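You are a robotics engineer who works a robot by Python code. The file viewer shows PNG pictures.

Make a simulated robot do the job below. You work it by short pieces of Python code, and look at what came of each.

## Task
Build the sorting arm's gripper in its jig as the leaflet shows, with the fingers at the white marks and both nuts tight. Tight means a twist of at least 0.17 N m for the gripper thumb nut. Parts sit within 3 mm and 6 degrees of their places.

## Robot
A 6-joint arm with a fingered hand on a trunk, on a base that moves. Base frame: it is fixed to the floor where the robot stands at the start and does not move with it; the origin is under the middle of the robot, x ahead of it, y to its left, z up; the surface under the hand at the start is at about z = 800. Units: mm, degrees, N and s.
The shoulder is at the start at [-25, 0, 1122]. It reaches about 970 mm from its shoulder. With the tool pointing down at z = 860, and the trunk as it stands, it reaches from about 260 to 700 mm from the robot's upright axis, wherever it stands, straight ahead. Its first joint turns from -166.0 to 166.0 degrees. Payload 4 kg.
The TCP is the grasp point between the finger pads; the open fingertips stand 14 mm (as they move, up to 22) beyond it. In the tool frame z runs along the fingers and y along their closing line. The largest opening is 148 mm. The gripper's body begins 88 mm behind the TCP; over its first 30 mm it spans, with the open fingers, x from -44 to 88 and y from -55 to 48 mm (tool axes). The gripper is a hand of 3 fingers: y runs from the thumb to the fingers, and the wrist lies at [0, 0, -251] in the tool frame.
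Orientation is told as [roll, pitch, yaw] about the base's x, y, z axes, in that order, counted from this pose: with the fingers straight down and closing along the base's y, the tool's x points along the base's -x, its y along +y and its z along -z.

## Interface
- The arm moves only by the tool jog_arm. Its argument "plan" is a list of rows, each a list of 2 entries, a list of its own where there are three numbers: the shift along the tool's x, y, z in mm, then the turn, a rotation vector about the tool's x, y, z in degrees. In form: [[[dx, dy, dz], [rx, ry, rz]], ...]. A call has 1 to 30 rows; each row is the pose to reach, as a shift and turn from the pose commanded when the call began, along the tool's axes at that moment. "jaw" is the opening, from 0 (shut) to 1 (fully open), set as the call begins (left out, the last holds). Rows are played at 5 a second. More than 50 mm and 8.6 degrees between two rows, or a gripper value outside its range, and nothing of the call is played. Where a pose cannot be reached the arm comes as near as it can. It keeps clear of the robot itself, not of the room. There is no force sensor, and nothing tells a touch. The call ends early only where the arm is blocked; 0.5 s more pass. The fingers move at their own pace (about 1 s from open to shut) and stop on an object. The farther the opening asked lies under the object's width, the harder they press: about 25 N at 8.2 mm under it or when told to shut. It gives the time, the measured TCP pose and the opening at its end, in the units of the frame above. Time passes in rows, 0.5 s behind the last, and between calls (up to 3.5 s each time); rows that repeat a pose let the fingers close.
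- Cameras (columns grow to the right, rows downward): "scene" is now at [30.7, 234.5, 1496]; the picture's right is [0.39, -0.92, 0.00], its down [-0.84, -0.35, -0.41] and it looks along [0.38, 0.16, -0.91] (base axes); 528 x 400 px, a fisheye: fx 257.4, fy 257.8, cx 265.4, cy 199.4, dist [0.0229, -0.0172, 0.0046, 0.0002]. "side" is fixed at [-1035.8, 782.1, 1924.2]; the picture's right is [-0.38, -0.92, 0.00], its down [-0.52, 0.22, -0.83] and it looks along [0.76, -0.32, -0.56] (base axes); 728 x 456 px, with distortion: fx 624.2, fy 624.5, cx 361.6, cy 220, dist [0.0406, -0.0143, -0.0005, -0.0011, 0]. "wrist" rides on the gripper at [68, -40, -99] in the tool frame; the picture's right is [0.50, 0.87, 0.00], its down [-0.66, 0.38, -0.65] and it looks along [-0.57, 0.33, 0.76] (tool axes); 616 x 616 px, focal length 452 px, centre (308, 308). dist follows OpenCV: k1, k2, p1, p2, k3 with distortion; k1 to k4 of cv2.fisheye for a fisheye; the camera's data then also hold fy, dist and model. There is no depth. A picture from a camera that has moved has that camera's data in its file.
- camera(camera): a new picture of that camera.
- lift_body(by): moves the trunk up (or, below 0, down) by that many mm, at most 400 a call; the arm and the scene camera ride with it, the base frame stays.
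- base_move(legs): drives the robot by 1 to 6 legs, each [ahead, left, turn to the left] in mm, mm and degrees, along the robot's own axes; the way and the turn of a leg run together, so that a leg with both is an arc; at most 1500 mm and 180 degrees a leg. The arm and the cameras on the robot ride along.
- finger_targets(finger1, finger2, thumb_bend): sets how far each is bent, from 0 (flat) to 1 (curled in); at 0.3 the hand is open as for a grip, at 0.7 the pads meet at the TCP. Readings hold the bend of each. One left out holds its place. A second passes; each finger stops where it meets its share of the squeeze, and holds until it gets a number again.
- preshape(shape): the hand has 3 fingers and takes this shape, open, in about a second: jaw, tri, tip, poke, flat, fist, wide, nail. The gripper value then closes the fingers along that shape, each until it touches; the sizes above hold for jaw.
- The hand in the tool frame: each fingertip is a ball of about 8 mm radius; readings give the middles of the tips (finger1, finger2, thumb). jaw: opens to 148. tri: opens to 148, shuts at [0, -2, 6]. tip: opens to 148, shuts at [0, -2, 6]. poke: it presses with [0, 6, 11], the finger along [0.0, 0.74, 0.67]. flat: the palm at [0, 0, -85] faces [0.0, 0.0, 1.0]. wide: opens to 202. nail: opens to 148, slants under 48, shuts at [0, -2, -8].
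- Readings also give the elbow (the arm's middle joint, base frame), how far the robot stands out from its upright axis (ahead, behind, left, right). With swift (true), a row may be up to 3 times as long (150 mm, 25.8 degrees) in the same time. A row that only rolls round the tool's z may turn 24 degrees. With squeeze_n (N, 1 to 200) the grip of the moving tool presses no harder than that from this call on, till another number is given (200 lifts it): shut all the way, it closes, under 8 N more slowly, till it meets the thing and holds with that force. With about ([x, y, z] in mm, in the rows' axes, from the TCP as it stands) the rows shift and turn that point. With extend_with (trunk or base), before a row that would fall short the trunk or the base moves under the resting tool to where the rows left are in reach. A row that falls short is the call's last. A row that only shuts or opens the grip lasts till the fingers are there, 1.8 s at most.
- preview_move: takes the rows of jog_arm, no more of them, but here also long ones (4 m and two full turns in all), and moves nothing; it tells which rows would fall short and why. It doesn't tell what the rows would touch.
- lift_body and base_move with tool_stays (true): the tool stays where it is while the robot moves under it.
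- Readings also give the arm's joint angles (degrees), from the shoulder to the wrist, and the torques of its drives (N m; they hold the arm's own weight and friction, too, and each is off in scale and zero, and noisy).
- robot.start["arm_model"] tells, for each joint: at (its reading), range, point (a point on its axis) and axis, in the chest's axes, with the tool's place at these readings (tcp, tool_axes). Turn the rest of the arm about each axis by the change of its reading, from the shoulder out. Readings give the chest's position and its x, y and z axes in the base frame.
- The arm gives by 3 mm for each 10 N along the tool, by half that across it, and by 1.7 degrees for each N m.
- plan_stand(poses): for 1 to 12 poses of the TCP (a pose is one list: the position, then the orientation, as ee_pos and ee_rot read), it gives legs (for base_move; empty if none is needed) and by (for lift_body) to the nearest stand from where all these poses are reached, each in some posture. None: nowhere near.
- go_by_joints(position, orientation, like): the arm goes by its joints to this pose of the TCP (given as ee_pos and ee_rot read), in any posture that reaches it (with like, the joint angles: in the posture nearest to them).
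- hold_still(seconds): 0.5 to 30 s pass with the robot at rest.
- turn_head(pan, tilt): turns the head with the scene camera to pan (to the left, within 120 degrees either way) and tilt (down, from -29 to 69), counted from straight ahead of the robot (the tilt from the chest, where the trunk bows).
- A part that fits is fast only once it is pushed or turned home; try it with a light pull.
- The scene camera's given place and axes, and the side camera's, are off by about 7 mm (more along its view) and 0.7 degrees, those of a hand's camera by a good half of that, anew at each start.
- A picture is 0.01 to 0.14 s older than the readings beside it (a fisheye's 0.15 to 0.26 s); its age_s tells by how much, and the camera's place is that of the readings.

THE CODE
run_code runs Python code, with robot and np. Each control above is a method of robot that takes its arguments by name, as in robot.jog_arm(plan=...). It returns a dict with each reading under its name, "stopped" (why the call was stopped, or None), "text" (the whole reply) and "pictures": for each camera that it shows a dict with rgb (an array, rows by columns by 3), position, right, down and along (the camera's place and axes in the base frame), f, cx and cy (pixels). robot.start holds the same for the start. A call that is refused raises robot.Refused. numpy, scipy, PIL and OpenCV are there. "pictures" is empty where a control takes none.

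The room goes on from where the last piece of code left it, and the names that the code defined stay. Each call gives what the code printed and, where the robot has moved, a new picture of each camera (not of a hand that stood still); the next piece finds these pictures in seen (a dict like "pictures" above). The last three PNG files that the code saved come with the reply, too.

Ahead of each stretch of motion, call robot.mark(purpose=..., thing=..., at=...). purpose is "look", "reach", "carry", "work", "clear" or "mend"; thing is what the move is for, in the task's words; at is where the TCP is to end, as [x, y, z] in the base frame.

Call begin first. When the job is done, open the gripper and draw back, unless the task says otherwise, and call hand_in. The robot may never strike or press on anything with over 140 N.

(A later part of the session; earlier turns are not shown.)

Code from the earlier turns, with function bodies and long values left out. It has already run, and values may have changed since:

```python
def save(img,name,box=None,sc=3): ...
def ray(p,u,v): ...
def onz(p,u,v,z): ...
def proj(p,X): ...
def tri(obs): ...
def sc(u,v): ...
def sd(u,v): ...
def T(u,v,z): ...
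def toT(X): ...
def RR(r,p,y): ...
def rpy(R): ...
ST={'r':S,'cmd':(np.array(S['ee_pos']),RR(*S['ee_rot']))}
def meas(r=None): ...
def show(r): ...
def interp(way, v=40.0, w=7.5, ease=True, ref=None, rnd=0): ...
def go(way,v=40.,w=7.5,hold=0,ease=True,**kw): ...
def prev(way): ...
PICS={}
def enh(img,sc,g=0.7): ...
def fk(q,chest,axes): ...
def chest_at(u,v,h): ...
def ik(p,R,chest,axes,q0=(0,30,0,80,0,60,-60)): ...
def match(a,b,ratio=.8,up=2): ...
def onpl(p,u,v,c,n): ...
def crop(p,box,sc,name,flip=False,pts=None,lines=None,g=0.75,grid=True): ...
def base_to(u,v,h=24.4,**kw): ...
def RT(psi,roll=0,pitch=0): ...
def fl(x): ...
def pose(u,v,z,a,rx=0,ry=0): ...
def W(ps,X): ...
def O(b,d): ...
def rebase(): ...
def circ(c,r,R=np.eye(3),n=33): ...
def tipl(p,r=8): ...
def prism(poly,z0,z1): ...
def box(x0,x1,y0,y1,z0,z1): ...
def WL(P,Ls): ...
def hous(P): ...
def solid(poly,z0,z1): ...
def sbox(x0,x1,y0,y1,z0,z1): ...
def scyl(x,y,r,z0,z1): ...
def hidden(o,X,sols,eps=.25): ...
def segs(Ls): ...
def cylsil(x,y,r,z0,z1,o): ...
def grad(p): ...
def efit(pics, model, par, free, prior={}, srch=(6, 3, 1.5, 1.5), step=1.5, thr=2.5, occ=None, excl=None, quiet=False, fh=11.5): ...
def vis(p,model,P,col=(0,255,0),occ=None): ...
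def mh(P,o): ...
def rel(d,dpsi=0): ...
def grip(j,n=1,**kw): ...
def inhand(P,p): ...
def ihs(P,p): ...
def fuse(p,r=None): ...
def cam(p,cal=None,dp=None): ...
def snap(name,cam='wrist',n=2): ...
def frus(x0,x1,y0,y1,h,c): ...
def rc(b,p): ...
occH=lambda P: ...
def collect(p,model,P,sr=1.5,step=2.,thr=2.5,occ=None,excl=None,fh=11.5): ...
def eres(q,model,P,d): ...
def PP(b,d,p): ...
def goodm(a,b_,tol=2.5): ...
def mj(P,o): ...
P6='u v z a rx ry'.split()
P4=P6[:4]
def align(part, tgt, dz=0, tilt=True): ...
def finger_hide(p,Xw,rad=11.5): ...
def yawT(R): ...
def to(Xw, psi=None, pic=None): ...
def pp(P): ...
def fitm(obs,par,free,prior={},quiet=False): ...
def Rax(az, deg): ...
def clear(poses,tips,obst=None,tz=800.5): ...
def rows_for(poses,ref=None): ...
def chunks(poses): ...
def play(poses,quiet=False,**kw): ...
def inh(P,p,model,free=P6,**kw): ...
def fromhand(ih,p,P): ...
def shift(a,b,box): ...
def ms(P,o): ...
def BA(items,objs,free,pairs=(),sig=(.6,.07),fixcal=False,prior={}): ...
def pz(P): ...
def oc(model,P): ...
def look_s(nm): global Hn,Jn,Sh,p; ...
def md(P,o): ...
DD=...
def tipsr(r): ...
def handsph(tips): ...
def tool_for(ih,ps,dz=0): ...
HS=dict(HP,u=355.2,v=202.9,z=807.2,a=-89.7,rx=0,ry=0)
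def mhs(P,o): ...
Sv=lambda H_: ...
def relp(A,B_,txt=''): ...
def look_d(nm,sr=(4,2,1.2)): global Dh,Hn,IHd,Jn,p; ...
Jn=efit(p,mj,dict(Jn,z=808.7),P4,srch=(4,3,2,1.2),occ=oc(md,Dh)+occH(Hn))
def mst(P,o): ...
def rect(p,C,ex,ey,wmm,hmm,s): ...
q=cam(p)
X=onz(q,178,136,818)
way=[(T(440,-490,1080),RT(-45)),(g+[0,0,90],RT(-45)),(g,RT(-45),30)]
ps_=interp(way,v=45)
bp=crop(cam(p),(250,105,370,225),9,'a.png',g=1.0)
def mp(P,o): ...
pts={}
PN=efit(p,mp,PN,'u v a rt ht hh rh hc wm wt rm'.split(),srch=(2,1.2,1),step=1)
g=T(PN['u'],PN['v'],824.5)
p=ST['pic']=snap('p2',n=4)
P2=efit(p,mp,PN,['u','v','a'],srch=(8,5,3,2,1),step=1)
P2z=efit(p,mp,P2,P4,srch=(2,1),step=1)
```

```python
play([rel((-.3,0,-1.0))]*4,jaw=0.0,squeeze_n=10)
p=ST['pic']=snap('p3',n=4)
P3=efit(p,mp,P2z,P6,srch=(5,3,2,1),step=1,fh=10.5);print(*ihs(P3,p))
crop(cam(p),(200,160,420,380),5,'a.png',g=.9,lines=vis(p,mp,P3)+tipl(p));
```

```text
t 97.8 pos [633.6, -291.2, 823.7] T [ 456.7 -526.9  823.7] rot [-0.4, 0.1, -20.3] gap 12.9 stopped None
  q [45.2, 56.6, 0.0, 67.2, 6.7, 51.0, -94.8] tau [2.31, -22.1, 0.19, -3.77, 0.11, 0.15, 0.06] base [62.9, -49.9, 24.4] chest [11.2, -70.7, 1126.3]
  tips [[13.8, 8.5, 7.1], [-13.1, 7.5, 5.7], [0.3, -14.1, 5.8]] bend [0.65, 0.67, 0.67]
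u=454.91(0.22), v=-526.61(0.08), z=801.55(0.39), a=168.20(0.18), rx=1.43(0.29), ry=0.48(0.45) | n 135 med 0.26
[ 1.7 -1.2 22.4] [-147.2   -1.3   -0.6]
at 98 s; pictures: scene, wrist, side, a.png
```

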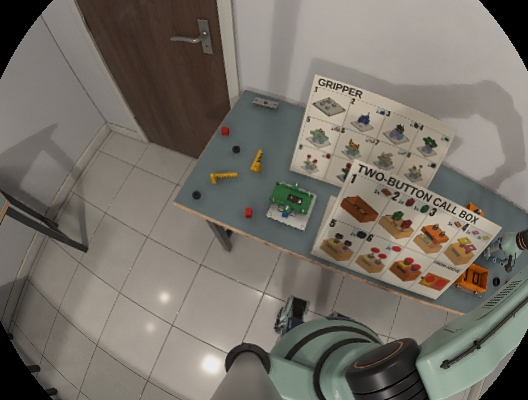

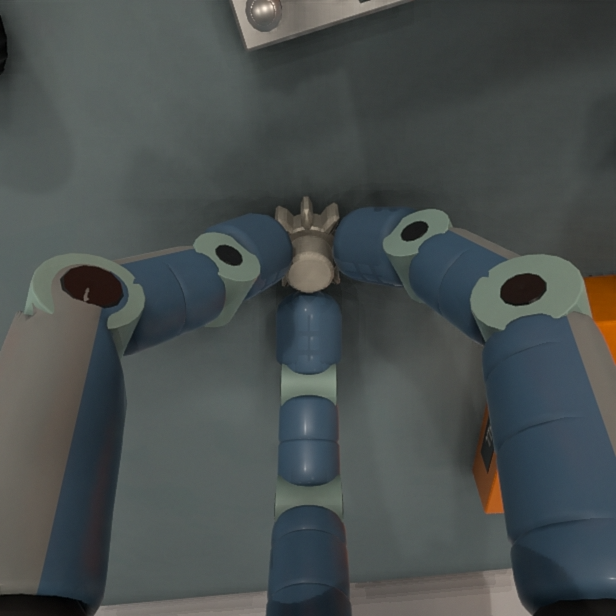

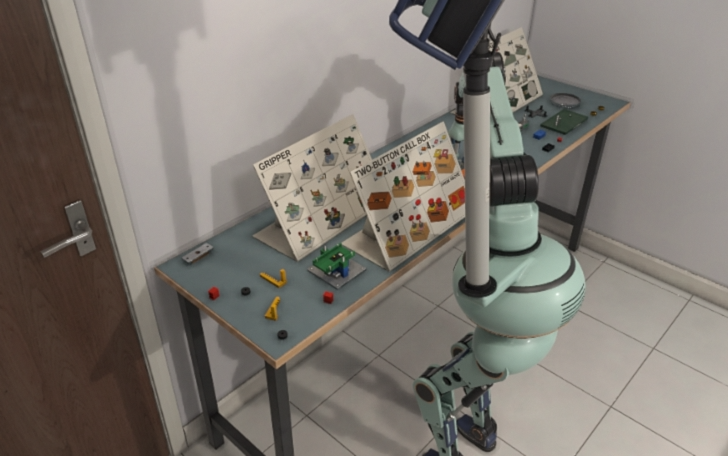

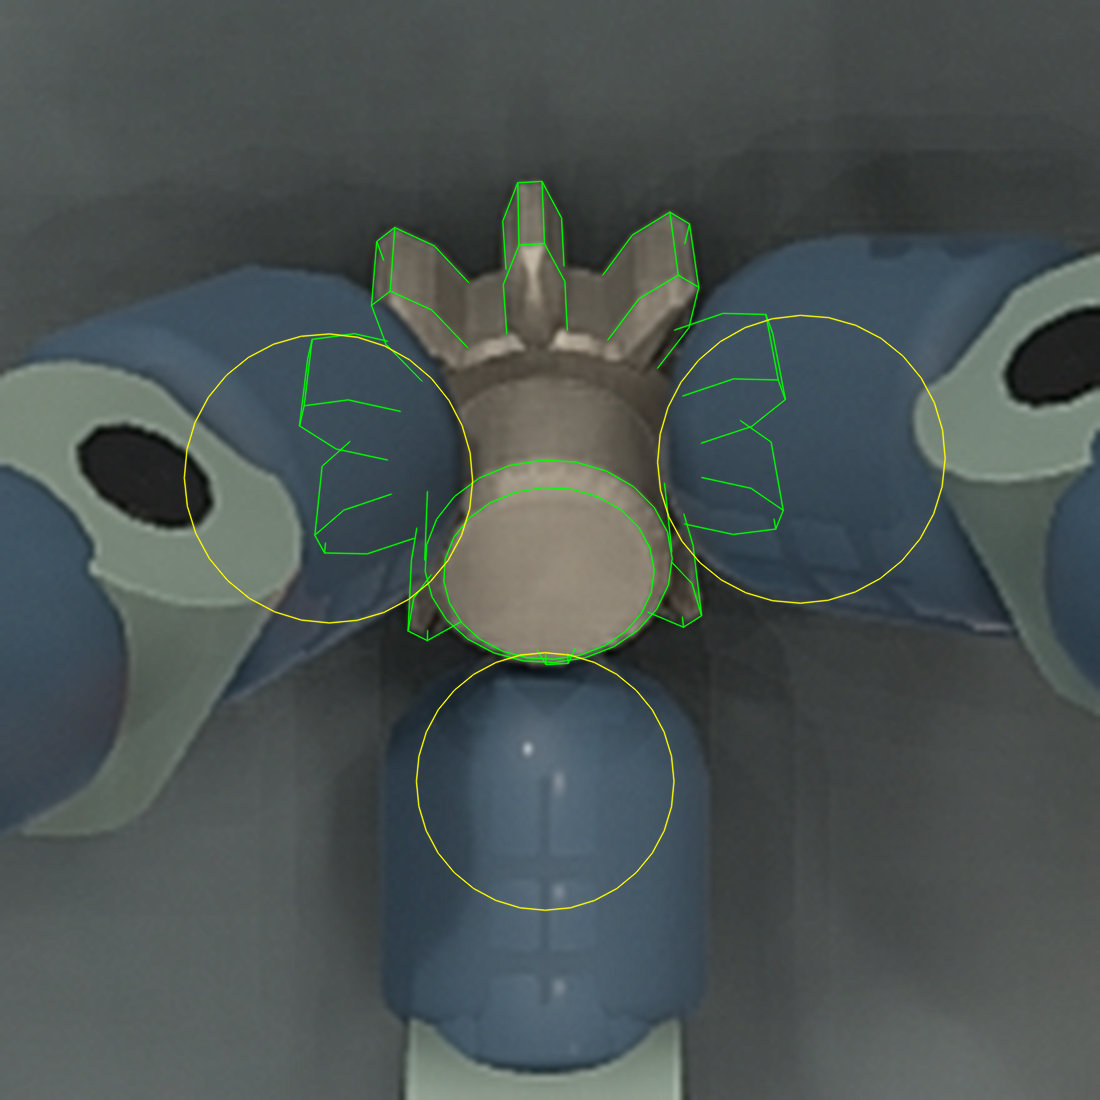

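```python
robot.mark(purpose='carry',thing='gripper pinion',at=fl(T(355.5,203,871)))
play([ST['cmd']]*2+[rel((0,0,z)) for z in(2,8,18,32)])
p=ST['pic']=snap('p4',n=4)
IHp=inhand(P3,PICS['p3'])
P4_=efit(p,mp,fromhand(IHp,p,PN),P6,srch=(5,3,2,1),step=1,fh=10.5);print(*ihs(P4_,p))
crop(cam(p),(240,170,380,330),6,'a.png',g=.9,lines=vis(p,mp,P4_));
```

```text
t 99.4 pos [632.1, -293.1, 855.0] T [ 454.6 -528.   855. ] rot [-0.4, 0.0, -20.3] gap 13.4 stopped None
  q [45.6, 53.3, 0.0, 68.2, 6.6, 53.2, -94.8] tau [2.61, -22.69, 0.3, -4.28, 0.05, 0.26, 0.04] base [62.9, -49.9, 24.4] chest [11.3, -70.8, 1126.2]
  tips [[11.5, 6.7, 4.8], [-9.3, 5.6, 5.0], [0.2, -14.1, 4.9]] bend [0.67, 0.69, 0.66]
u=453.52(0.24), v=-527.72(0.11), z=831.79(0.40), a=166.28(0.31), rx=1.52(0.43), ry=0.88(0.48) | n 103 med 0.23
[ 1.1 -1.3 23.2] [-149.    -1.5   -0.5]
at 99 s; pictures: scene, wrist, side, a.png
```

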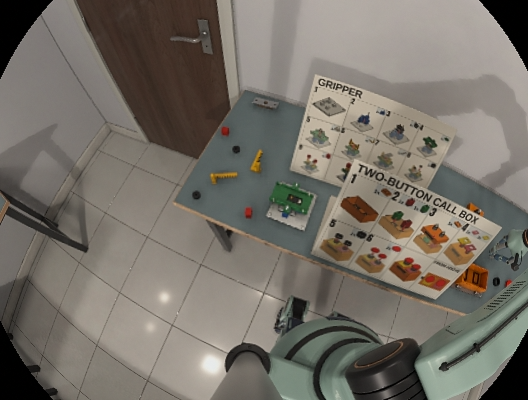

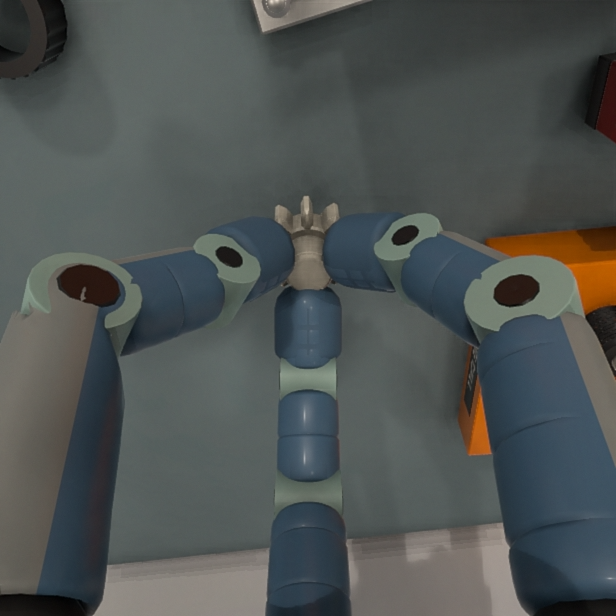

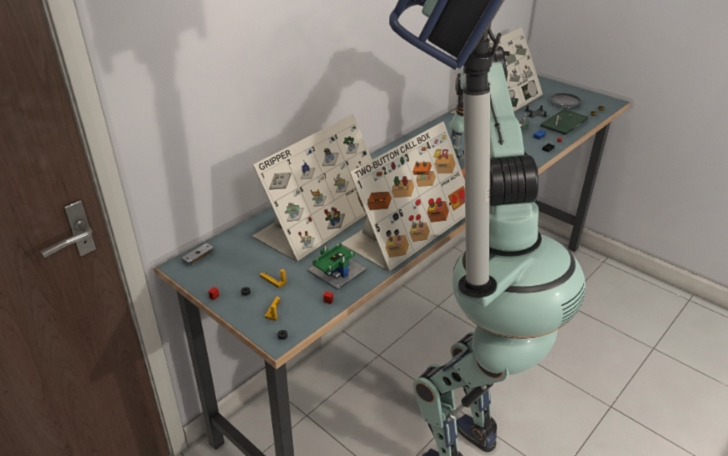

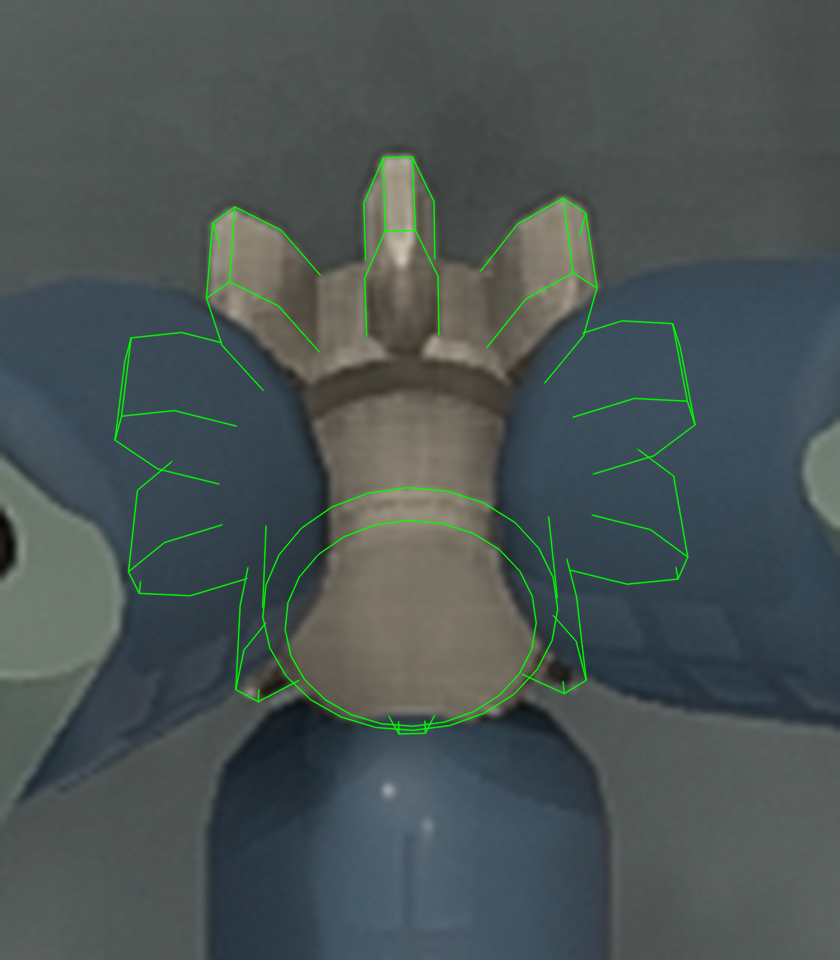

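```python
r=robot.hold_still(seconds=4);ST['r']=r;show(r)
p=ST['pic']=snap('p5',n=4)
print(shift(PICS['p4'],p,(280,192,336,226)))
P5=efit(p,mp,fromhand(inhand(P4_,PICS['p4']),p,PN),P6,srch=(3,2,1),step=1,fh=10.5);print(*ihs(P5,p))
```

```text
t 103.4 pos [632.1, -293.1, 854.5] T [ 454.6 -528.   854.5] rot [-0.4, 0.1, -20.3] gap 13.7 stopped None
  q [45.6, 53.4, 0.0, 68.2, 6.6, 53.2, -94.8] tau [2.58, -23.21, 0.28, -4.01, 0.08, 0.2, 0.01] base [62.9, -49.9, 24.4] chest [11.4, -70.8, 1126.2]
  tips [[11.5, 6.7, 4.8], [-9.3, 3.8, 5.2], [0.2, -14.1, 4.9]] bend [0.67, 0.69, 0.66]
(-0.24, -0.98, 0.98)
u=453.05(0.25), v=-527.64(0.14), z=831.17(0.47), a=166.16(0.44), rx=1.90(0.45), ry=1.14(0.51) | n 102 med 0.20
[ 1.3 -1.6 23.1] [-149.2   -2.    -0.7]
at 103 s; pictures: scene, wrist, side
```

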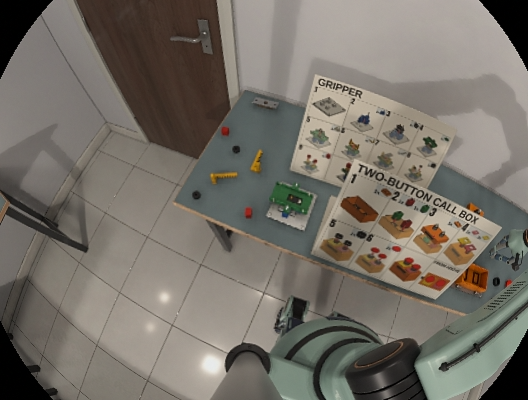

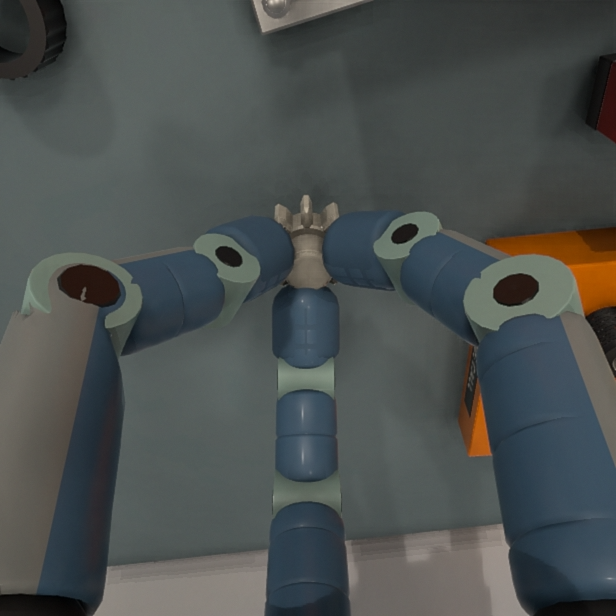

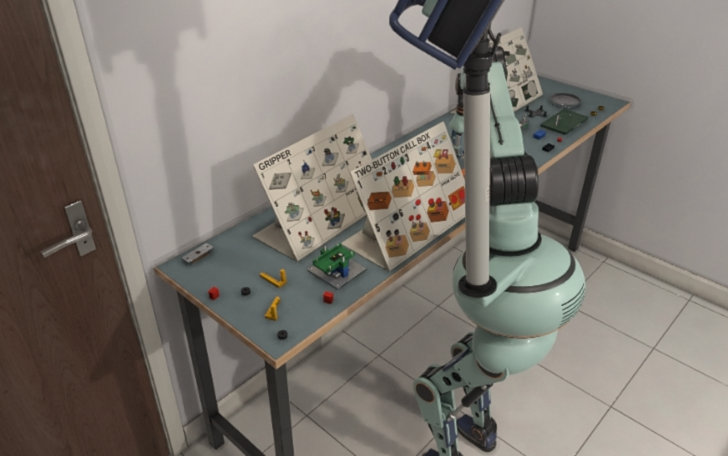

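```python
IHp=inhand(P5,p);rebase()
HELD=np.array([[0,0,14,15.]])
way=[(T(450,-505,1060),RT(-50)),(T(425,-420,1130),RT(-56)),(T(362,-203,1130),RT(-68))]
ps_=interp(way,v=42);clear(ps_,tipsr(14));play(ps_,quiet=True)
r=base_to(38,342)
p=snap('p6',n=2);print(shift(PICS['p5'],p,(280,192,336,226)))
DS=dict(DD,u=355.6,v=203.2,z=840.8,a=-89.5,rx=0,ry=0)
way=[(T(357,204,1000),RT(-68)),(T(355.6,203.2,900),RT(-68),35)]
ps_=interp(way,v=42);clear(ps_,tipsr(14));play(ps_)
p=ST['pic']=snap('p7',n=4)
Ph=efit(p,mp,fromhand(IHp,p,PN),P6,srch=(4,3,2,1),step=1,fh=10.5);print(*ihs(Ph,p))
Dn=efit(p,md,DS,P4,srch=(6,4,3,2,1.2),occ=oc(mp,Ph))
crop(cam(p),(140,40,480,380),4,'a.png',g=.7,lines=vis(p,mp,Ph)+vis(p,md,Dn,(255,0,255),occ=oc(mp,Ph)));
```

```text
{'table': (45.9, 0), 'leafC': (33.0, 10)}
t 110.7 pos [251.3, 335.0, 1128.2] T [ 367.2  201.3 1128.2] rot [-0.3, -0.2, -44.0] gap 13.7 stopped None
  q [22.2, -5.6, 0.0, 114.2, 2.9, 64.3, -45.6] tau [0.05, -9.19, 0.24, -4.52, 0.07, 0.2, 0.01] base [-102.0, 320.1, 23.6] chest [-152.2, 298.9, 1125.6]
  tips [[11.5, 6.7, 4.8], [-9.3, 3.8, 5.2], [-0.2, -13.8, 5.0]] bend [0.67, 0.69, 0.66]
base T [ 39.3 333.6   0. ]
(-1.43, 0.44, 0.172)
{'studF': (20.7, 6), 'studN': (21.2, 6), 'leafC': (46.7, 6)}
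t 112.4 pos [241.0, 333.2, 901.2] T [357.1 203.9 901.2] rot [0.0, -0.2, -43.5] gap 13.3 stopped None
  q [20.8, 16.4, 0.0, 131.6, 6.6, 24.8, -49.4] tau [0.33, -13.62, 0.37, -1.82, 0.14, 0.14, -0.04] base [-102.0, 320.0, 23.6] chest [-152.1, 298.4, 1125.6]
  tips [[11.3, 7.3, 5.6], [-9.3, 3.8, 5.2], [0.2, -13.0, 3.8]] bend [0.67, 0.69, 0.66]
u=353.10(0.18), v=204.91(0.16), z=878.92(0.41), a=143.30(0.49), rx=4.78(0.48), ry=-0.55(0.77) | n 103 med 0.22
[ 2.1 -2.1 22.1] [-148.8   -1.9   -4.4]
u=355.47(0.03), v=204.07(0.02), z=841.79(0.10), a=-89.22(0.02) | n 507 med 0.30
at 112 s; pictures: scene, wrist, side, a.png
```

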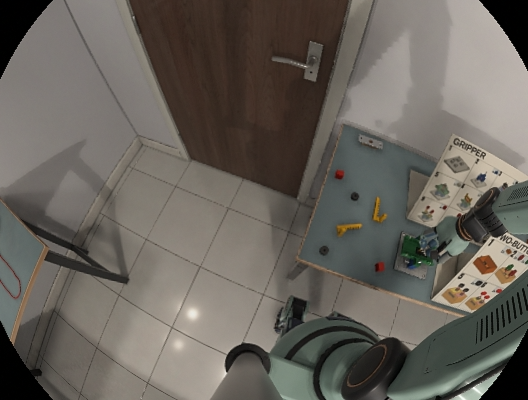

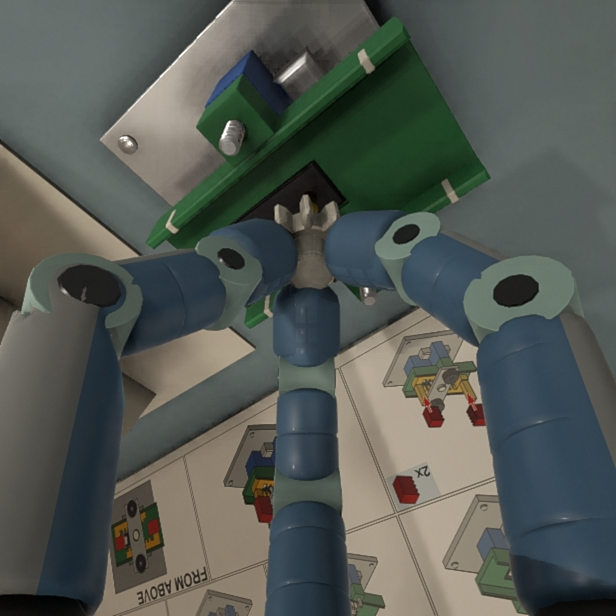

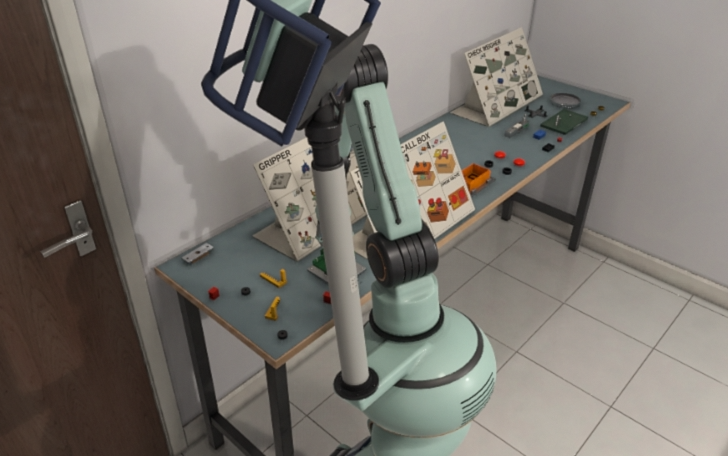

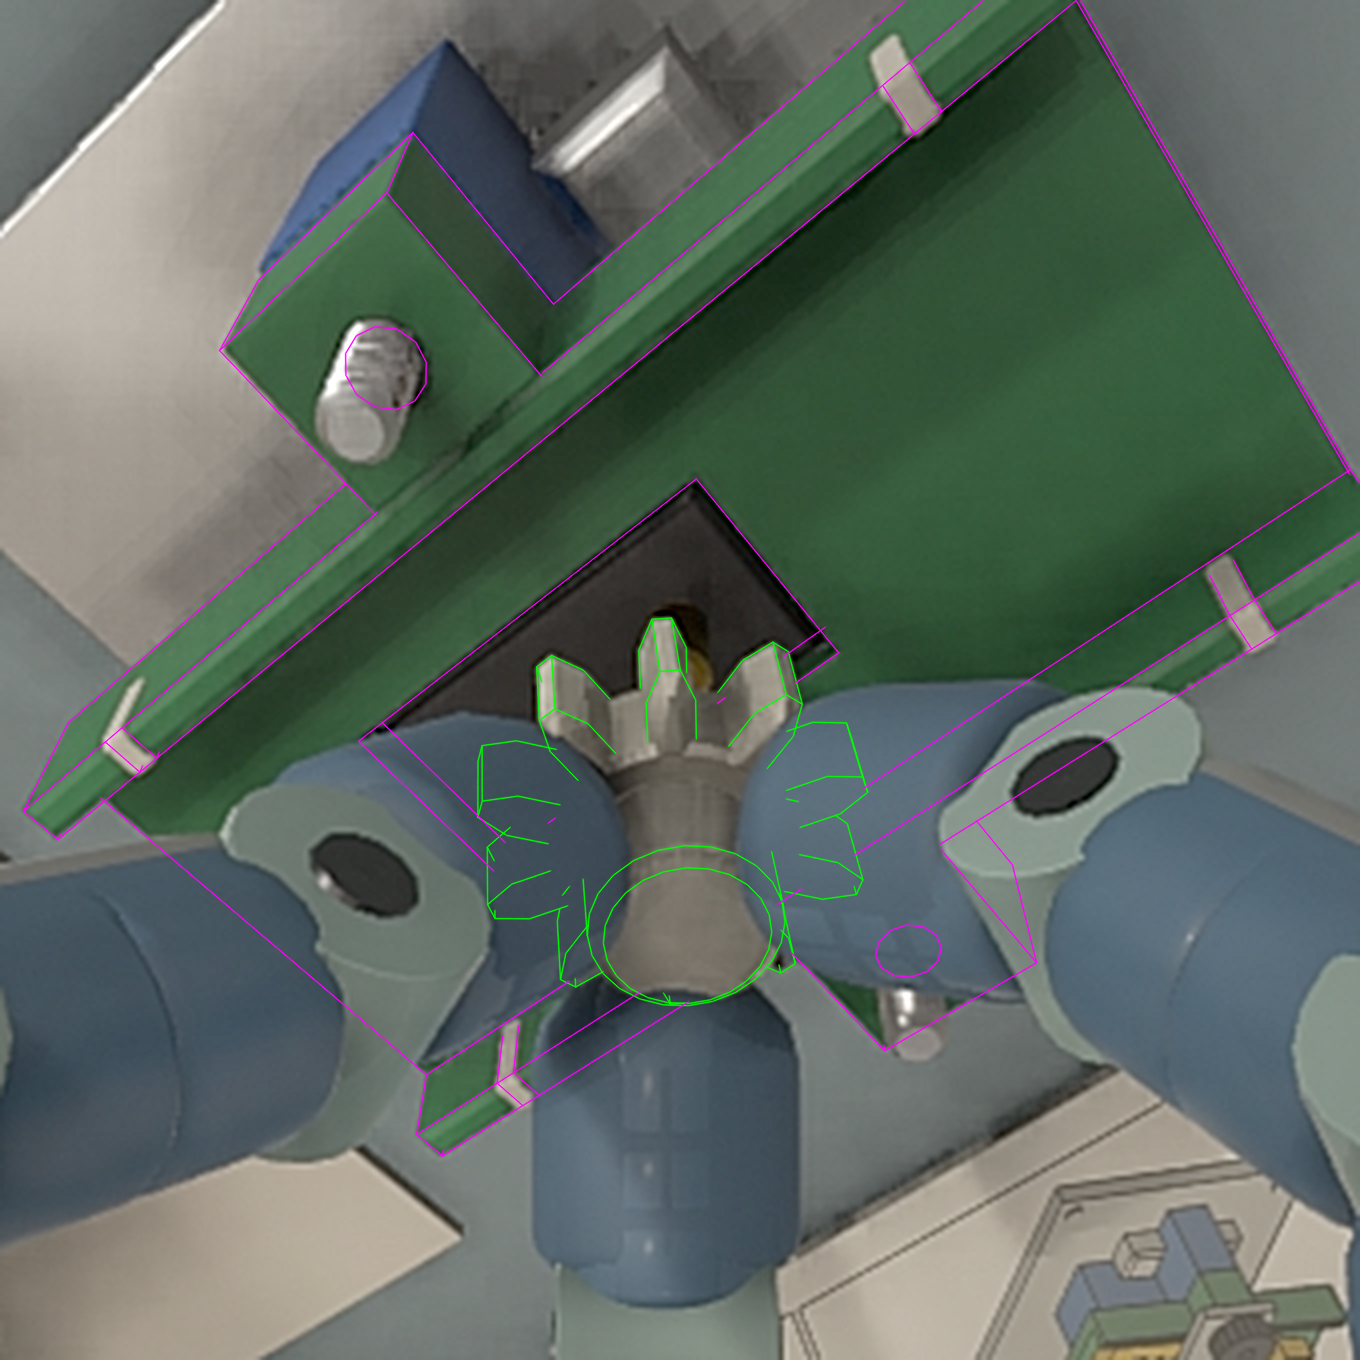

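```python
def mp(P,o):
    tc=P['tc'];H_=P['ht']+tc
    Ls=[];sol=[scyl(0,0,P['rr'],0,P['ht']),scyl(0,0,P['rh'],0,P['hh']-1),scyl(0,0,P['rh']-1,0,P['hh'])]
    for k in range(10):
        a=np.radians(36*k);Rk=np.array([[np.cos(a),-np.sin(a)],[np.sin(a),np.cos(a)]])
        poly=np.array([[P['rr']-.2,-P['wr']],[P['rm'],-P['wm']],[P['rt'],-P['wt']],[P['rt'],P['wt']],[P['rm'],P['wm']],[P['rr']-.2,P['wr']]])@Rk.T
        for z in(P['zb'],P['ht']): Ls.append(np.c_[poly,np.full(6,z)])
        Ls+=[np.array([[*poly[i],P['zb']],[*poly[i],P['ht']]]) for i in(2,3)]
        sol.append(solid(poly,P['zb'],P['ht']))
        b_=np.radians(36*k+np.array([12,18,24]))
        for r_,z in((P['rr'],P['zb']),(P['rr'],P['ht']),(P['rr']-tc,H_)): Ls.append(np.c_[r_*np.cos(b_),r_*np.sin(b_),np.full(3,z)])
    Ls+=[circ((0,0,P['hh']),P['rh']-P['hc'],n=25),circ((0,0,P['hh']-P['hc']),P['rh'],n=25),circ((0,0,H_),P['rh'],n=25)]+cylsil(0,0,P['rh'],P['ht']+3,P['hh']-1,o)
    return Ls,sol
PD={k:v for k,v in PN.items() if k not in P6};PD.update(tc=1.0,wr=1.7);Pp=pz(P2z)
for it in range(2):
    fits={k:efit(PICS[k],mp,dict(PD,**Pp),P4,srch=(3,2,1),step=1,quiet=True) for k in('p0','p1','p2')}
    items=[(k,'D+P',mp,collect(PICS[k],mp,fits[k],sr=1.3,step=.8)) for k in fits]
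    cal,dp_,Os=BA(items,{'D':PD,'P':Pp},{'D':'rt ht hh rh hc wm wt rm rr wr tc'.split(),'P':P4},fixcal=True,prior={('D','rt'):(14.95,.08),('P','z'):(800.2,.7)})
    PD,Pp=Os['D'],Os['P']
for k in('p2','p3','p4','p5','p7'):
    ih=inhand(P2z,PICS['p2']) if k in('p2','p3') else IHp
    t=efit(PICS[k],mp,fromhand(ih,PICS[k],PD),P6,srch=(3,2,1,1),step=.7,fh=10.8,quiet=True);a,B_=inhand(t,PICS[k]);print(k,*ihs(t,PICS[k]),'hub',a+B_[:,2]*18)
Ph=t;p=PICS['p7']
crop(cam(p),(255,180,365,310),8,'a.png',g=.8,lines=vis(p,mp,Ph));
```

```text
cal [-0.56, 0.57, -0.8, 0.29, 0.14, 0.15] [0.0, 0.0, 0.0, 0.0, 0.0, 0.0] cost 91.0 1351 max dp 0.27
D.rt=14.92(0.05), D.ht=7.77(0.11), D.hh=19.00(0.14), D.rh=7.09(0.04), D.hc=1.05(0.06), D.wm=1.69(0.05), D.wt=0.63(0.03), D.rm=12.59(0.17), D.rr=9.52(0.07), D.wr=1.85(0.07), D.tc=1.38(0.17), P.u=456.56(0.44), P.v=-527.10(0.39), P.z=800.28(0.53), P.a=167.12(0.09)
cal [-0.56, 0.57, -0.8, 0.29, 0.14, 0.15] [0.0, 0.0, 0.0, 0.0, 0.0, 0.0] cost 93.8 1374 max dp 0.27
D.rt=14.91(0.05), D.ht=7.79(0.10), D.hh=19.02(0.14), D.rh=7.09(0.04), D.hc=1.05(0.06), D.wm=1.68(0.06), D.wt=0.62(0.03), D.rm=12.61(0.18), D.rr=9.53(0.07), D.wr=1.85(0.06), D.tc=1.52(0.18), P.u=456.54(0.44), P.v=-527.10(0.39), P.z=800.28(0.53), P.a=167.10(0.09)
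p2 [ 0.8 -0.3 23.9] [-148.2   -0.1    0.3] hub [ 0.9 -0.4  5.9]
p3 [ 1.4 -1.  22.9] [-147.    -1.2   -0.3] hub [ 1.8 -0.9  4.9]
p4 [ 1.1 -1.3 23. ] [-148.9   -2.2   -0.5] hub [ 1.8 -1.2  5. ]
p5 [ 1.1 -1.5 23.4] [-149.5   -1.9   -1. ] hub [ 1.7 -1.2  5.4]
p7 [ 1.8 -1.8 22.7] [-148.4   -2.4   -3.5] hub [ 2.5 -0.7  4.8]
at 112 s; pictures: a.png
```

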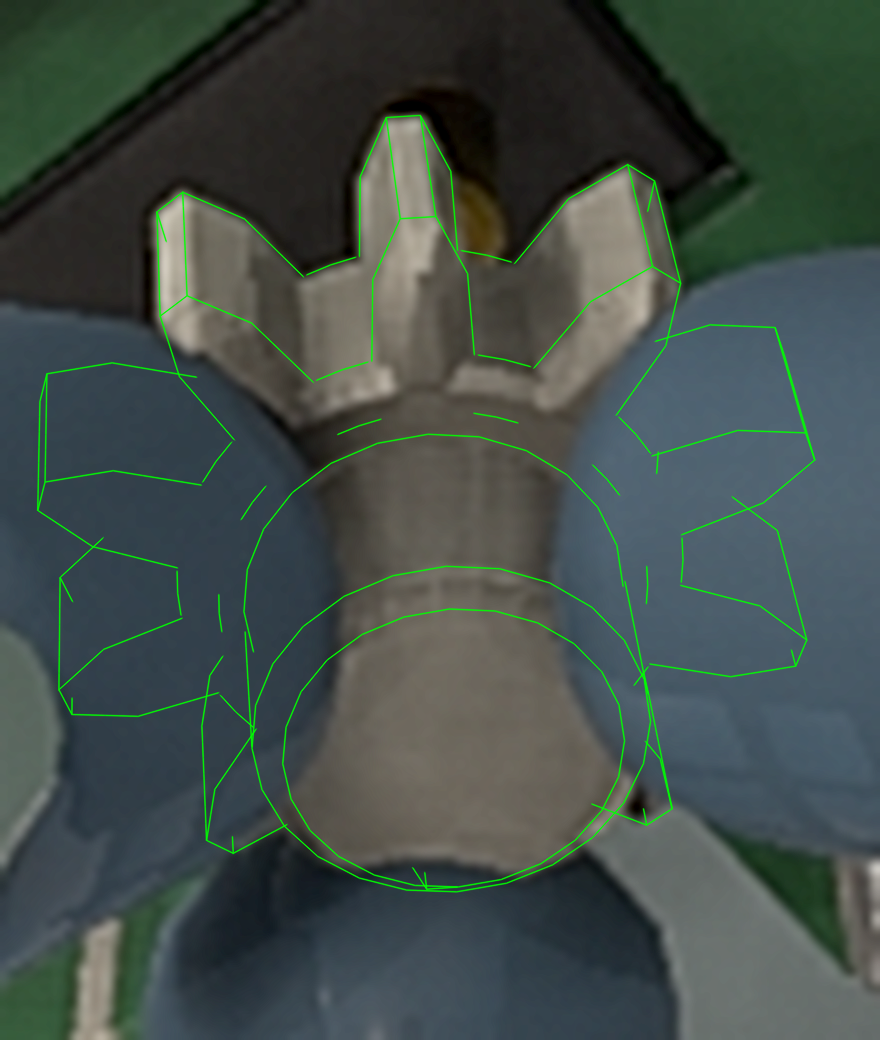

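```python
def mshaft(P,o):
    return cylsil(0,0,3.1,37,44.5,o)+[circ((0,0,46),1.9,n=13),circ((0,0,44.8),3.1,n=13),circ((0,0,36.1),3.1,n=13)],[scyl(0,0,3.1,36,44.8)]
for k in('d8','d9'):
    Dk=efit(PICS[k],md,dict(DS,u=356.2,z=841.6),P4,srch=(3,2,1.2),quiet=True)
    Sk=efit(PICS[k],mshaft,dict(pz(Dk),z=Dk['z']-29.9),['u','v'],srch=(3,2,1),step=.5,quiet=True);relp(Dk,Sk,k)
Sk=efit(PICS['a1'],mshaft,Sv(HS),['u','v'],srch=(4,3,2,1),step=.5,quiet=True);Hk=efit(PICS['a1'],mh,HS,P4,srch=(4,3,2,1.2),occ=oc(ms,Sv(HS))+oc(mj,Jn),quiet=True)
Sk=efit(PICS['a1'],mshaft,dict(pz(Sk),z=Hk['z']+3.3),['u','v'],srch=(2,1),step=.5,quiet=True);relp(Hk,Sk,'a1')
def deeper(P,p,f):
    o=cam(p)['position'];a,B_=pp(P);t=toT(o+(a-o)*f);return dict(P,u=t[0],v=t[1],z=t[2])
def ptarget(Ph,Dn):
    a=Dn['a']+90;a+=36*np.round((Ph['a']-a)/36);return dict(pz(Dn),a=a,z=Dn['z']+6.4,rx=0,ry=0)
Pc=deeper(Ph,p,1.004);Pc['rx']*=.75;Pc['ry']*=.75
tg=align(Pc,ptarget(Pc,Dn),12.5)
```

```text
d8 [-0.3, -0.23, -29.9] [0.0, 0.0, 0.0]
d9 [-0.24, -0.34, -29.9] [0.0, 0.0, 0.0]
a1 [-0.04, -0.05, 3.3] [0.0, 0.0, 0.06]
move T [1.07, -1.55, -17.14] turn [2.7, -1.71, 1.06]
at 112 s; pictures: none, as the robot has not moved
```

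```python
def ptarget(Ph,Dn):
    a=Dn['a']+90;a+=36*np.round((Ph['a']-a)/36);t=toT(W(pp(Dn),(-.27,-.28,6.4))[0]);return dict(u=t[0],v=t[1],z=t[2],a=a,rx=0,ry=0)
IHp=inhand(Ph,p)
def look_p(nm):
    global Ph,Pc,Dn,p,IHp
    p=ST['pic']=snap(nm,n=4)
    Ph=efit(p,mp,fromhand(IHp,p,PD),P6,srch=(3,2,1,1),step=.7,fh=10.8);print(*ihs(Ph,p));IHp=inhand(Ph,p)
    Dn=efit(p,md,Dn,P4,srch=(4,3,2,1.2),occ=oc(mp,Ph));Pc=deeper(Ph,p,1.004)
    return relp(dict(ptarget(Pc,Dn)),Pc,'pinion to seat')
go([align(Pc,ptarget(Pc,Dn),12.5)],v=7)
look_p('p8');align(Pc,ptarget(Pc,Dn),0)
crop(cam(p),(220,140,400,320),6,'a.png',g=.7,lines=vis(p,mp,Ph)+vis(p,md,Dn,(255,0,255),occ=oc(mp,Ph)));
```

```text
move T [0.78, -1.28, -17.14] turn [2.7, -1.71, 1.06]
t 113.7 pos [240.3, 330.2, 882.6] T [355.2 201.4 882.6] rot [3.0, 1.9, -42.5] gap 13.2 stopped None
  q [23.3, 19.2, 0.0, 132.1, 17.7, 21.8, -63.3] tau [0.54, -14.27, 0.37, -1.97, 0.05, 0.28, 0.08] base [-102.0, 320.0, 23.6] chest [-152.1, 298.4, 1125.5]
  tips [[12.8, 5.3, 5.9], [-9.3, 3.8, 5.2], [0.2, -13.0, 3.8]] bend [0.67, 0.69, 0.66]
u=353.59(0.20), v=203.66(0.14), z=859.05(0.38), a=144.58(0.45), rx=0.89(0.49), ry=-2.15(0.47) | n 149 med 0.31
[ 1.8 -2.  23.3] [-148.6   -0.6   -4.8]
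u=355.25(0.03), v=203.97(0.02), z=841.51(0.08), a=-89.20(0.02) | n 431 med 0.26
pinion to seat [0.49, 1.25, 10.65] [0.89, -2.15, -0.22]
move T [0.19, 0.95, -10.6] turn [-0.51, -2.27, 0.22]
at 114 s; pictures: scene, wrist, side, a.png
```

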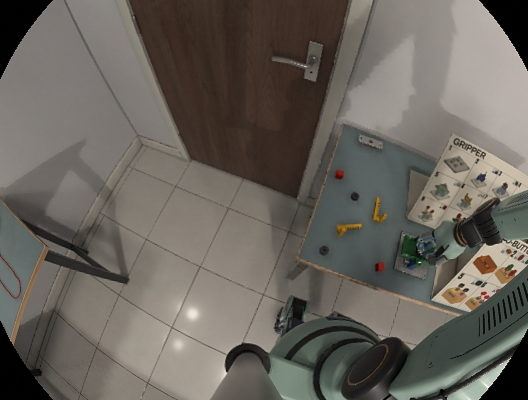

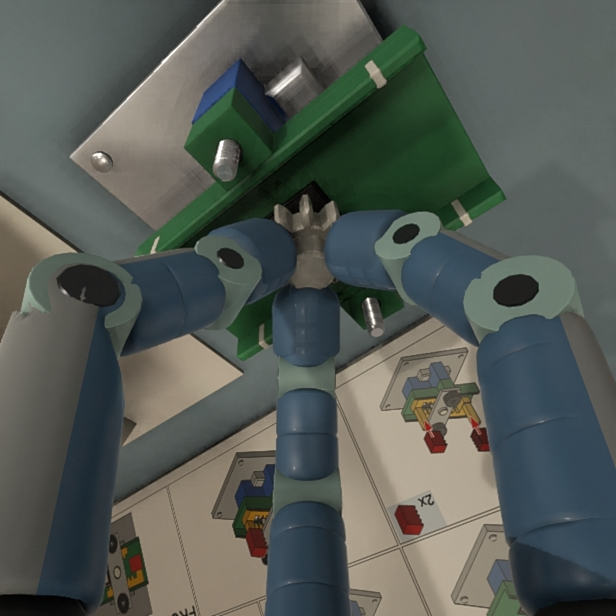

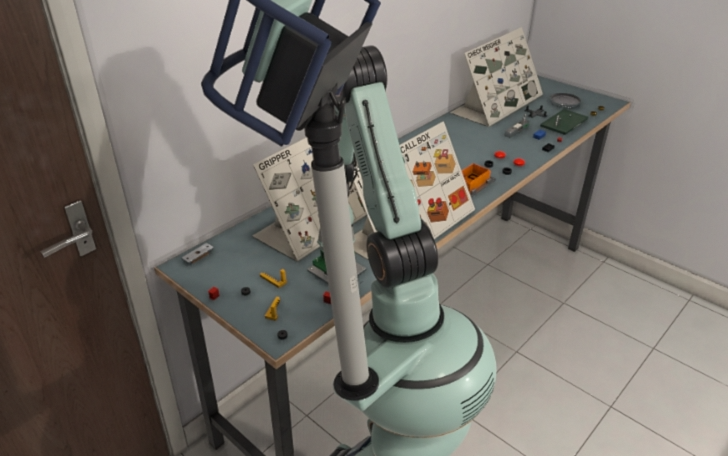

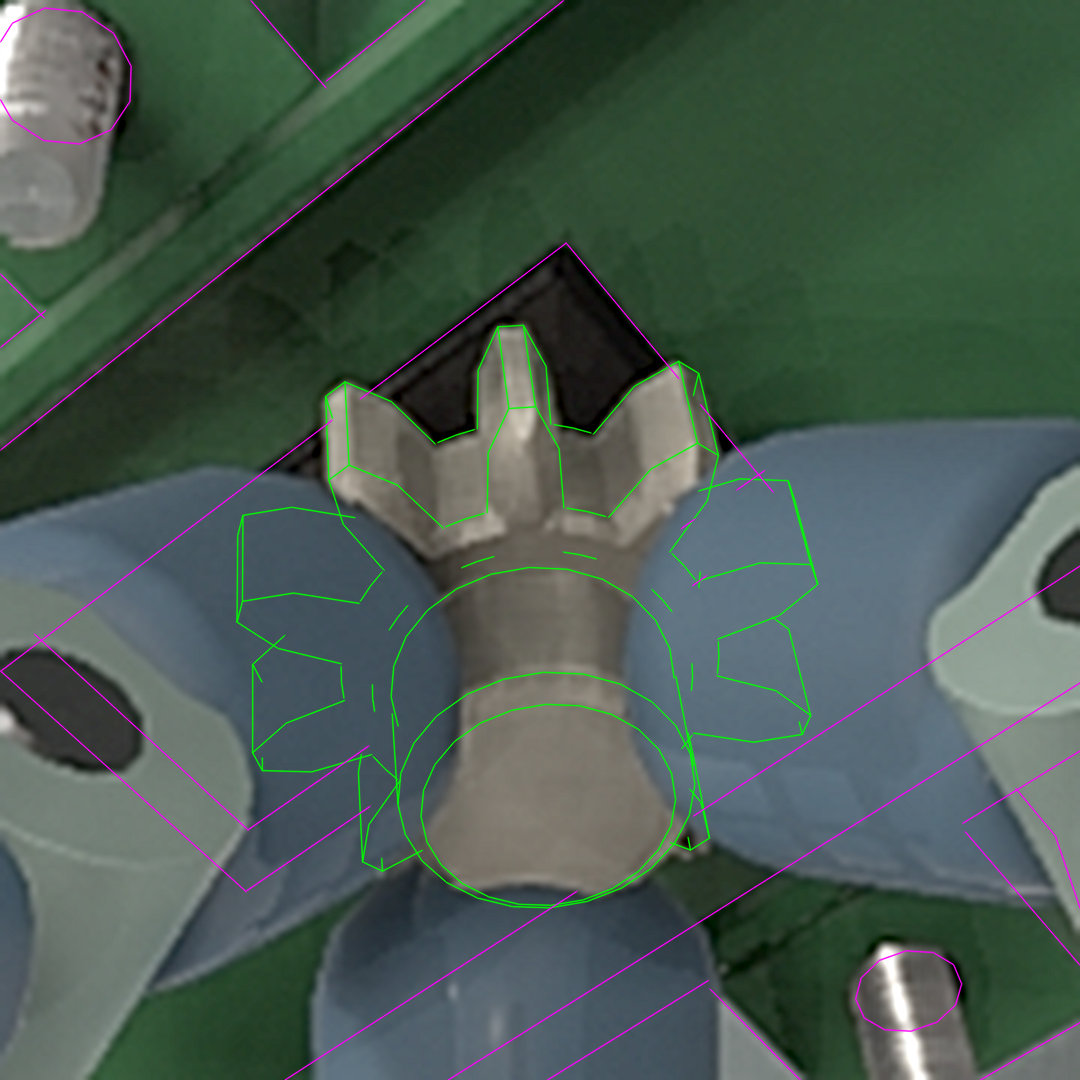

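```python
Pc['rx']*=.6;Pc['ry']*=.6
go([align(Pc,ptarget(Pc,Dn),10.6),align(Pc,ptarget(Pc,Dn),5.5)],v=2,ease=False)
look_p('p9');print(toT(ST['cmd'][0]))
```

```text
move T [0.56, 0.87, -0.01] turn [-0.31, -1.36, 0.22]
move T [0.56, 0.87, -5.11] turn [-0.31, -1.36, 0.22]
t 115.0 pos [241.8, 330.4, 877.9] T [356.7 201.  877.9] rot [3.7, 0.9, -42.5] gap 13.3 stopped None
  q [23.1, 19.7, 0.0, 132.9, 19.7, 19.5, -65.2] tau [0.46, -14.33, 0.27, -1.43, 0.18, 0.11, -0.02] base [-102.0, 320.0, 23.6] chest [-151.9, 298.4, 1125.5]
  tips [[12.8, 5.3, 5.9], [-9.3, 3.8, 5.2], [0.2, -13.0, 3.8]] bend [0.67, 0.69, 0.66]
u=354.72(0.17), v=203.61(0.13), z=855.08(0.34), a=145.00(0.42), rx=0.87(0.47), ry=0.31(0.43) | n 149 med 0.25
[ 2.2 -2.4 22.3] [-148.1   -1.7   -4.3]
u=354.86(0.03), v=203.48(0.02), z=841.87(0.07), a=-89.27(0.02) | n 432 med 0.25
pinion to seat [-0.5, 0.02, 6.33] [0.87, 0.31, 0.27]
[356.9 202.8 877.7]
at 115 s; pictures: scene, wrist, side
```

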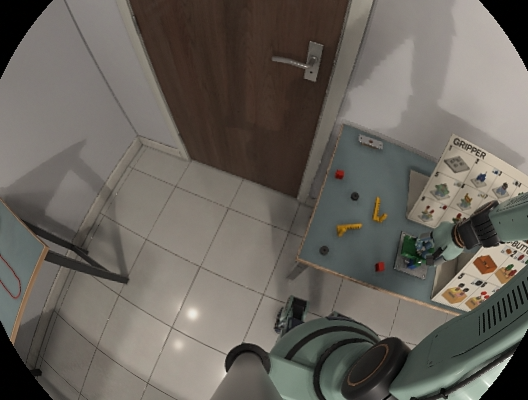

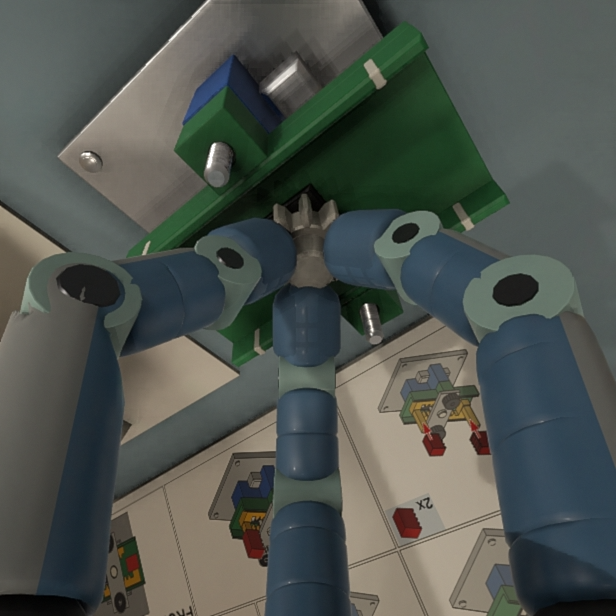

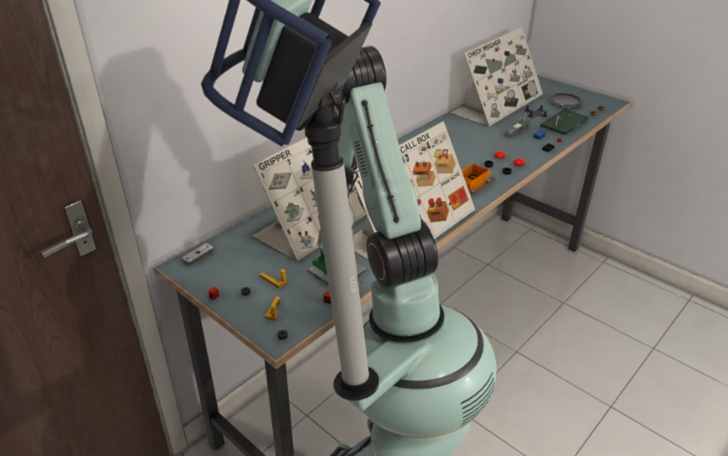

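```python
go([rel((-.2,.15,-8))],v=2.7,ease=False)
look_p('p10');print(toT(ST['cmd'][0]))
```

```text
t 116.1 pos [241.8, 330.2, 871.7] T [356.6 200.8 871.7] rot [3.8, 0.9, -42.5] gap 14.4 stopped None
  q [23.3, 20.6, 0.0, 133.1, 21.0, 18.4, -66.7] tau [0.44, -12.45, 0.28, -0.98, 0.09, 0.2, -0.03] base [-102.0, 320.0, 23.6] chest [-152.3, 298.4, 1125.6]
  tips [[13.3, 7.1, 4.8], [-9.2, 5.2, 5.5], [0.2, -13.0, 3.8]] bend [0.67, 0.69, 0.66]
u=354.62(0.16), v=203.55(0.14), z=849.26(0.30), a=144.70(0.38), rx=0.41(0.41), ry=0.45(0.33) | n 167 med 0.25
[ 1.9 -1.8 22.2] [-148.4   -1.6   -3.9]
u=355.51(0.03), v=203.89(0.02), z=841.79(0.06), a=-89.21(0.03) | n 410 med 0.27
pinion to seat [-0.17, 0.83, 0.59] [0.41, 0.45, -0.09]
[356.7 202.9 869.7]
at 116 s; pictures: scene, wrist, side
```

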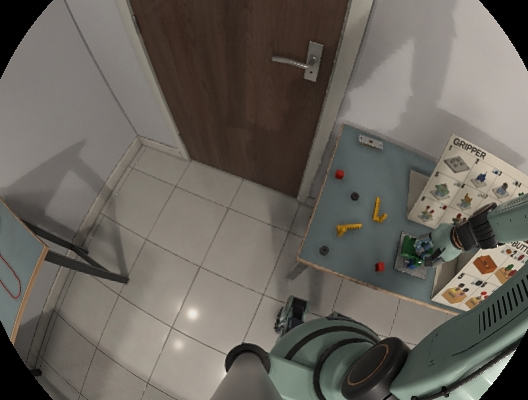

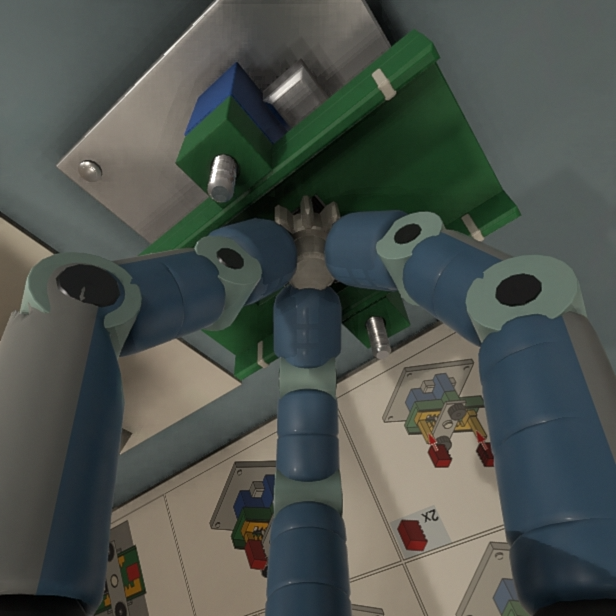

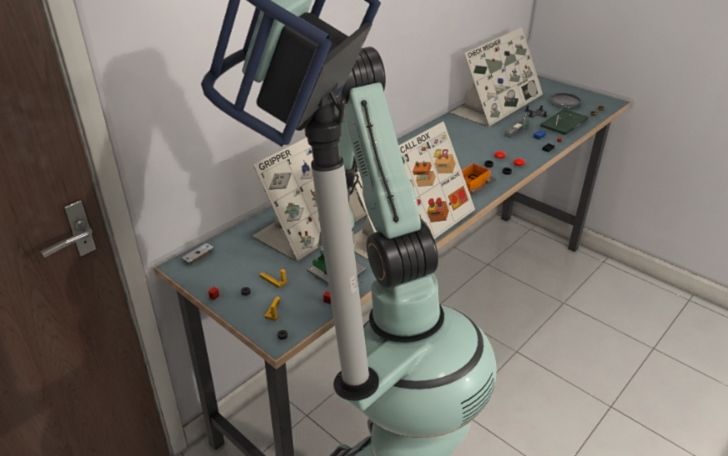

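```python
go([rel((0,0,-2.5))],v=3,ease=False)
look_p('p11')
robot.mark(purpose='clear',thing='gripper pinion',at=fl(T(357,203,900)))
play([rel((0,0,3.5)),rel((0,0,4.5))],jaw=0.2,quiet=True)
go([rel((0,3,32))],v=16)
p=ST['pic']=snap('p12',n=4)
Dn=efit(p,md,Dn,P4,srch=(6,4,3,2,1.2),occ=oc(mp,Pc))
Pk=efit(p,mp,dict(PD,**ptarget(Pc,Dn)),P4,srch=(4,3,2,1,1),step=.7,fh=10.8);relp(ptarget(Pk,Dn),Pk,'pinion to seat')
crop(cam(p),(220,120,400,300),6,'a.png',g=.7,lines=vis(p,mp,Pk));
```

```text
t 116.7 pos [241.8, 330.1, 871.4] T [356.6 200.7 871.4] rot [3.8, 0.9, -42.5] gap 14.0 stopped None
  q [23.3, 20.7, 0.0, 133.0, 21.2, 18.4, -66.9] tau [0.84, -10.29, 0.32, -0.06, 0.05, 0.06, -0.05] base [-102.0, 320.0, 23.6] chest [-152.6, 298.4, 1125.6]
  tips [[11.8, 6.5, 5.7], [-9.2, 5.2, 5.5], [0.2, -13.0, 3.8]] bend [0.67, 0.7, 0.66]
u=354.78(0.17), v=203.75(0.16), z=849.43(0.35), a=145.11(0.49), rx=-0.26(0.46), ry=0.40(0.41) | n 151 med 0.24
[ 2.2 -1.6 21.8] [-148.    -1.2   -3.4]
u=355.72(0.03), v=203.90(0.02), z=841.79(0.06), a=-89.20(0.03) | n 412 med 0.26
pinion to seat [-0.01, 0.7, 0.76] [-0.26, 0.4, 0.31]
t 118.8 pos [238.2, 331.2, 903.3] T [353.7 203.2 903.3] rot [3.8, 0.8, -42.5] gap 29.2 stopped None
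  q [23.2, 15.4, 0.0, 133.2, 16.6, 23.2, -61.9] tau [0.81, -12.54, 0.2, -2.07, 0.07, 0.25, 0.07] base [-102.0, 320.0, 23.6] chest [-152.3, 298.4, 1125.5]
  tips [[20.5, 12.3, 6.1], [-20.8, 11.1, 6.0], [-0.4, -22.7, 5.9]] bend [0.62, 0.62, 0.63]
u=354.39(0.03), v=203.23(0.02), z=841.43(0.07), a=-89.31(0.02) | n 552 med 0.22
u=353.57(0.12), v=203.15(0.08), z=849.36(0.26), a=144.95(0.10) | n 454 med 0.25
pinion to seat [0.24, 0.59, 1.53] [0.0, 0.0, 0.26]
at 119 s; pictures: scene, wrist, side, a.png
```

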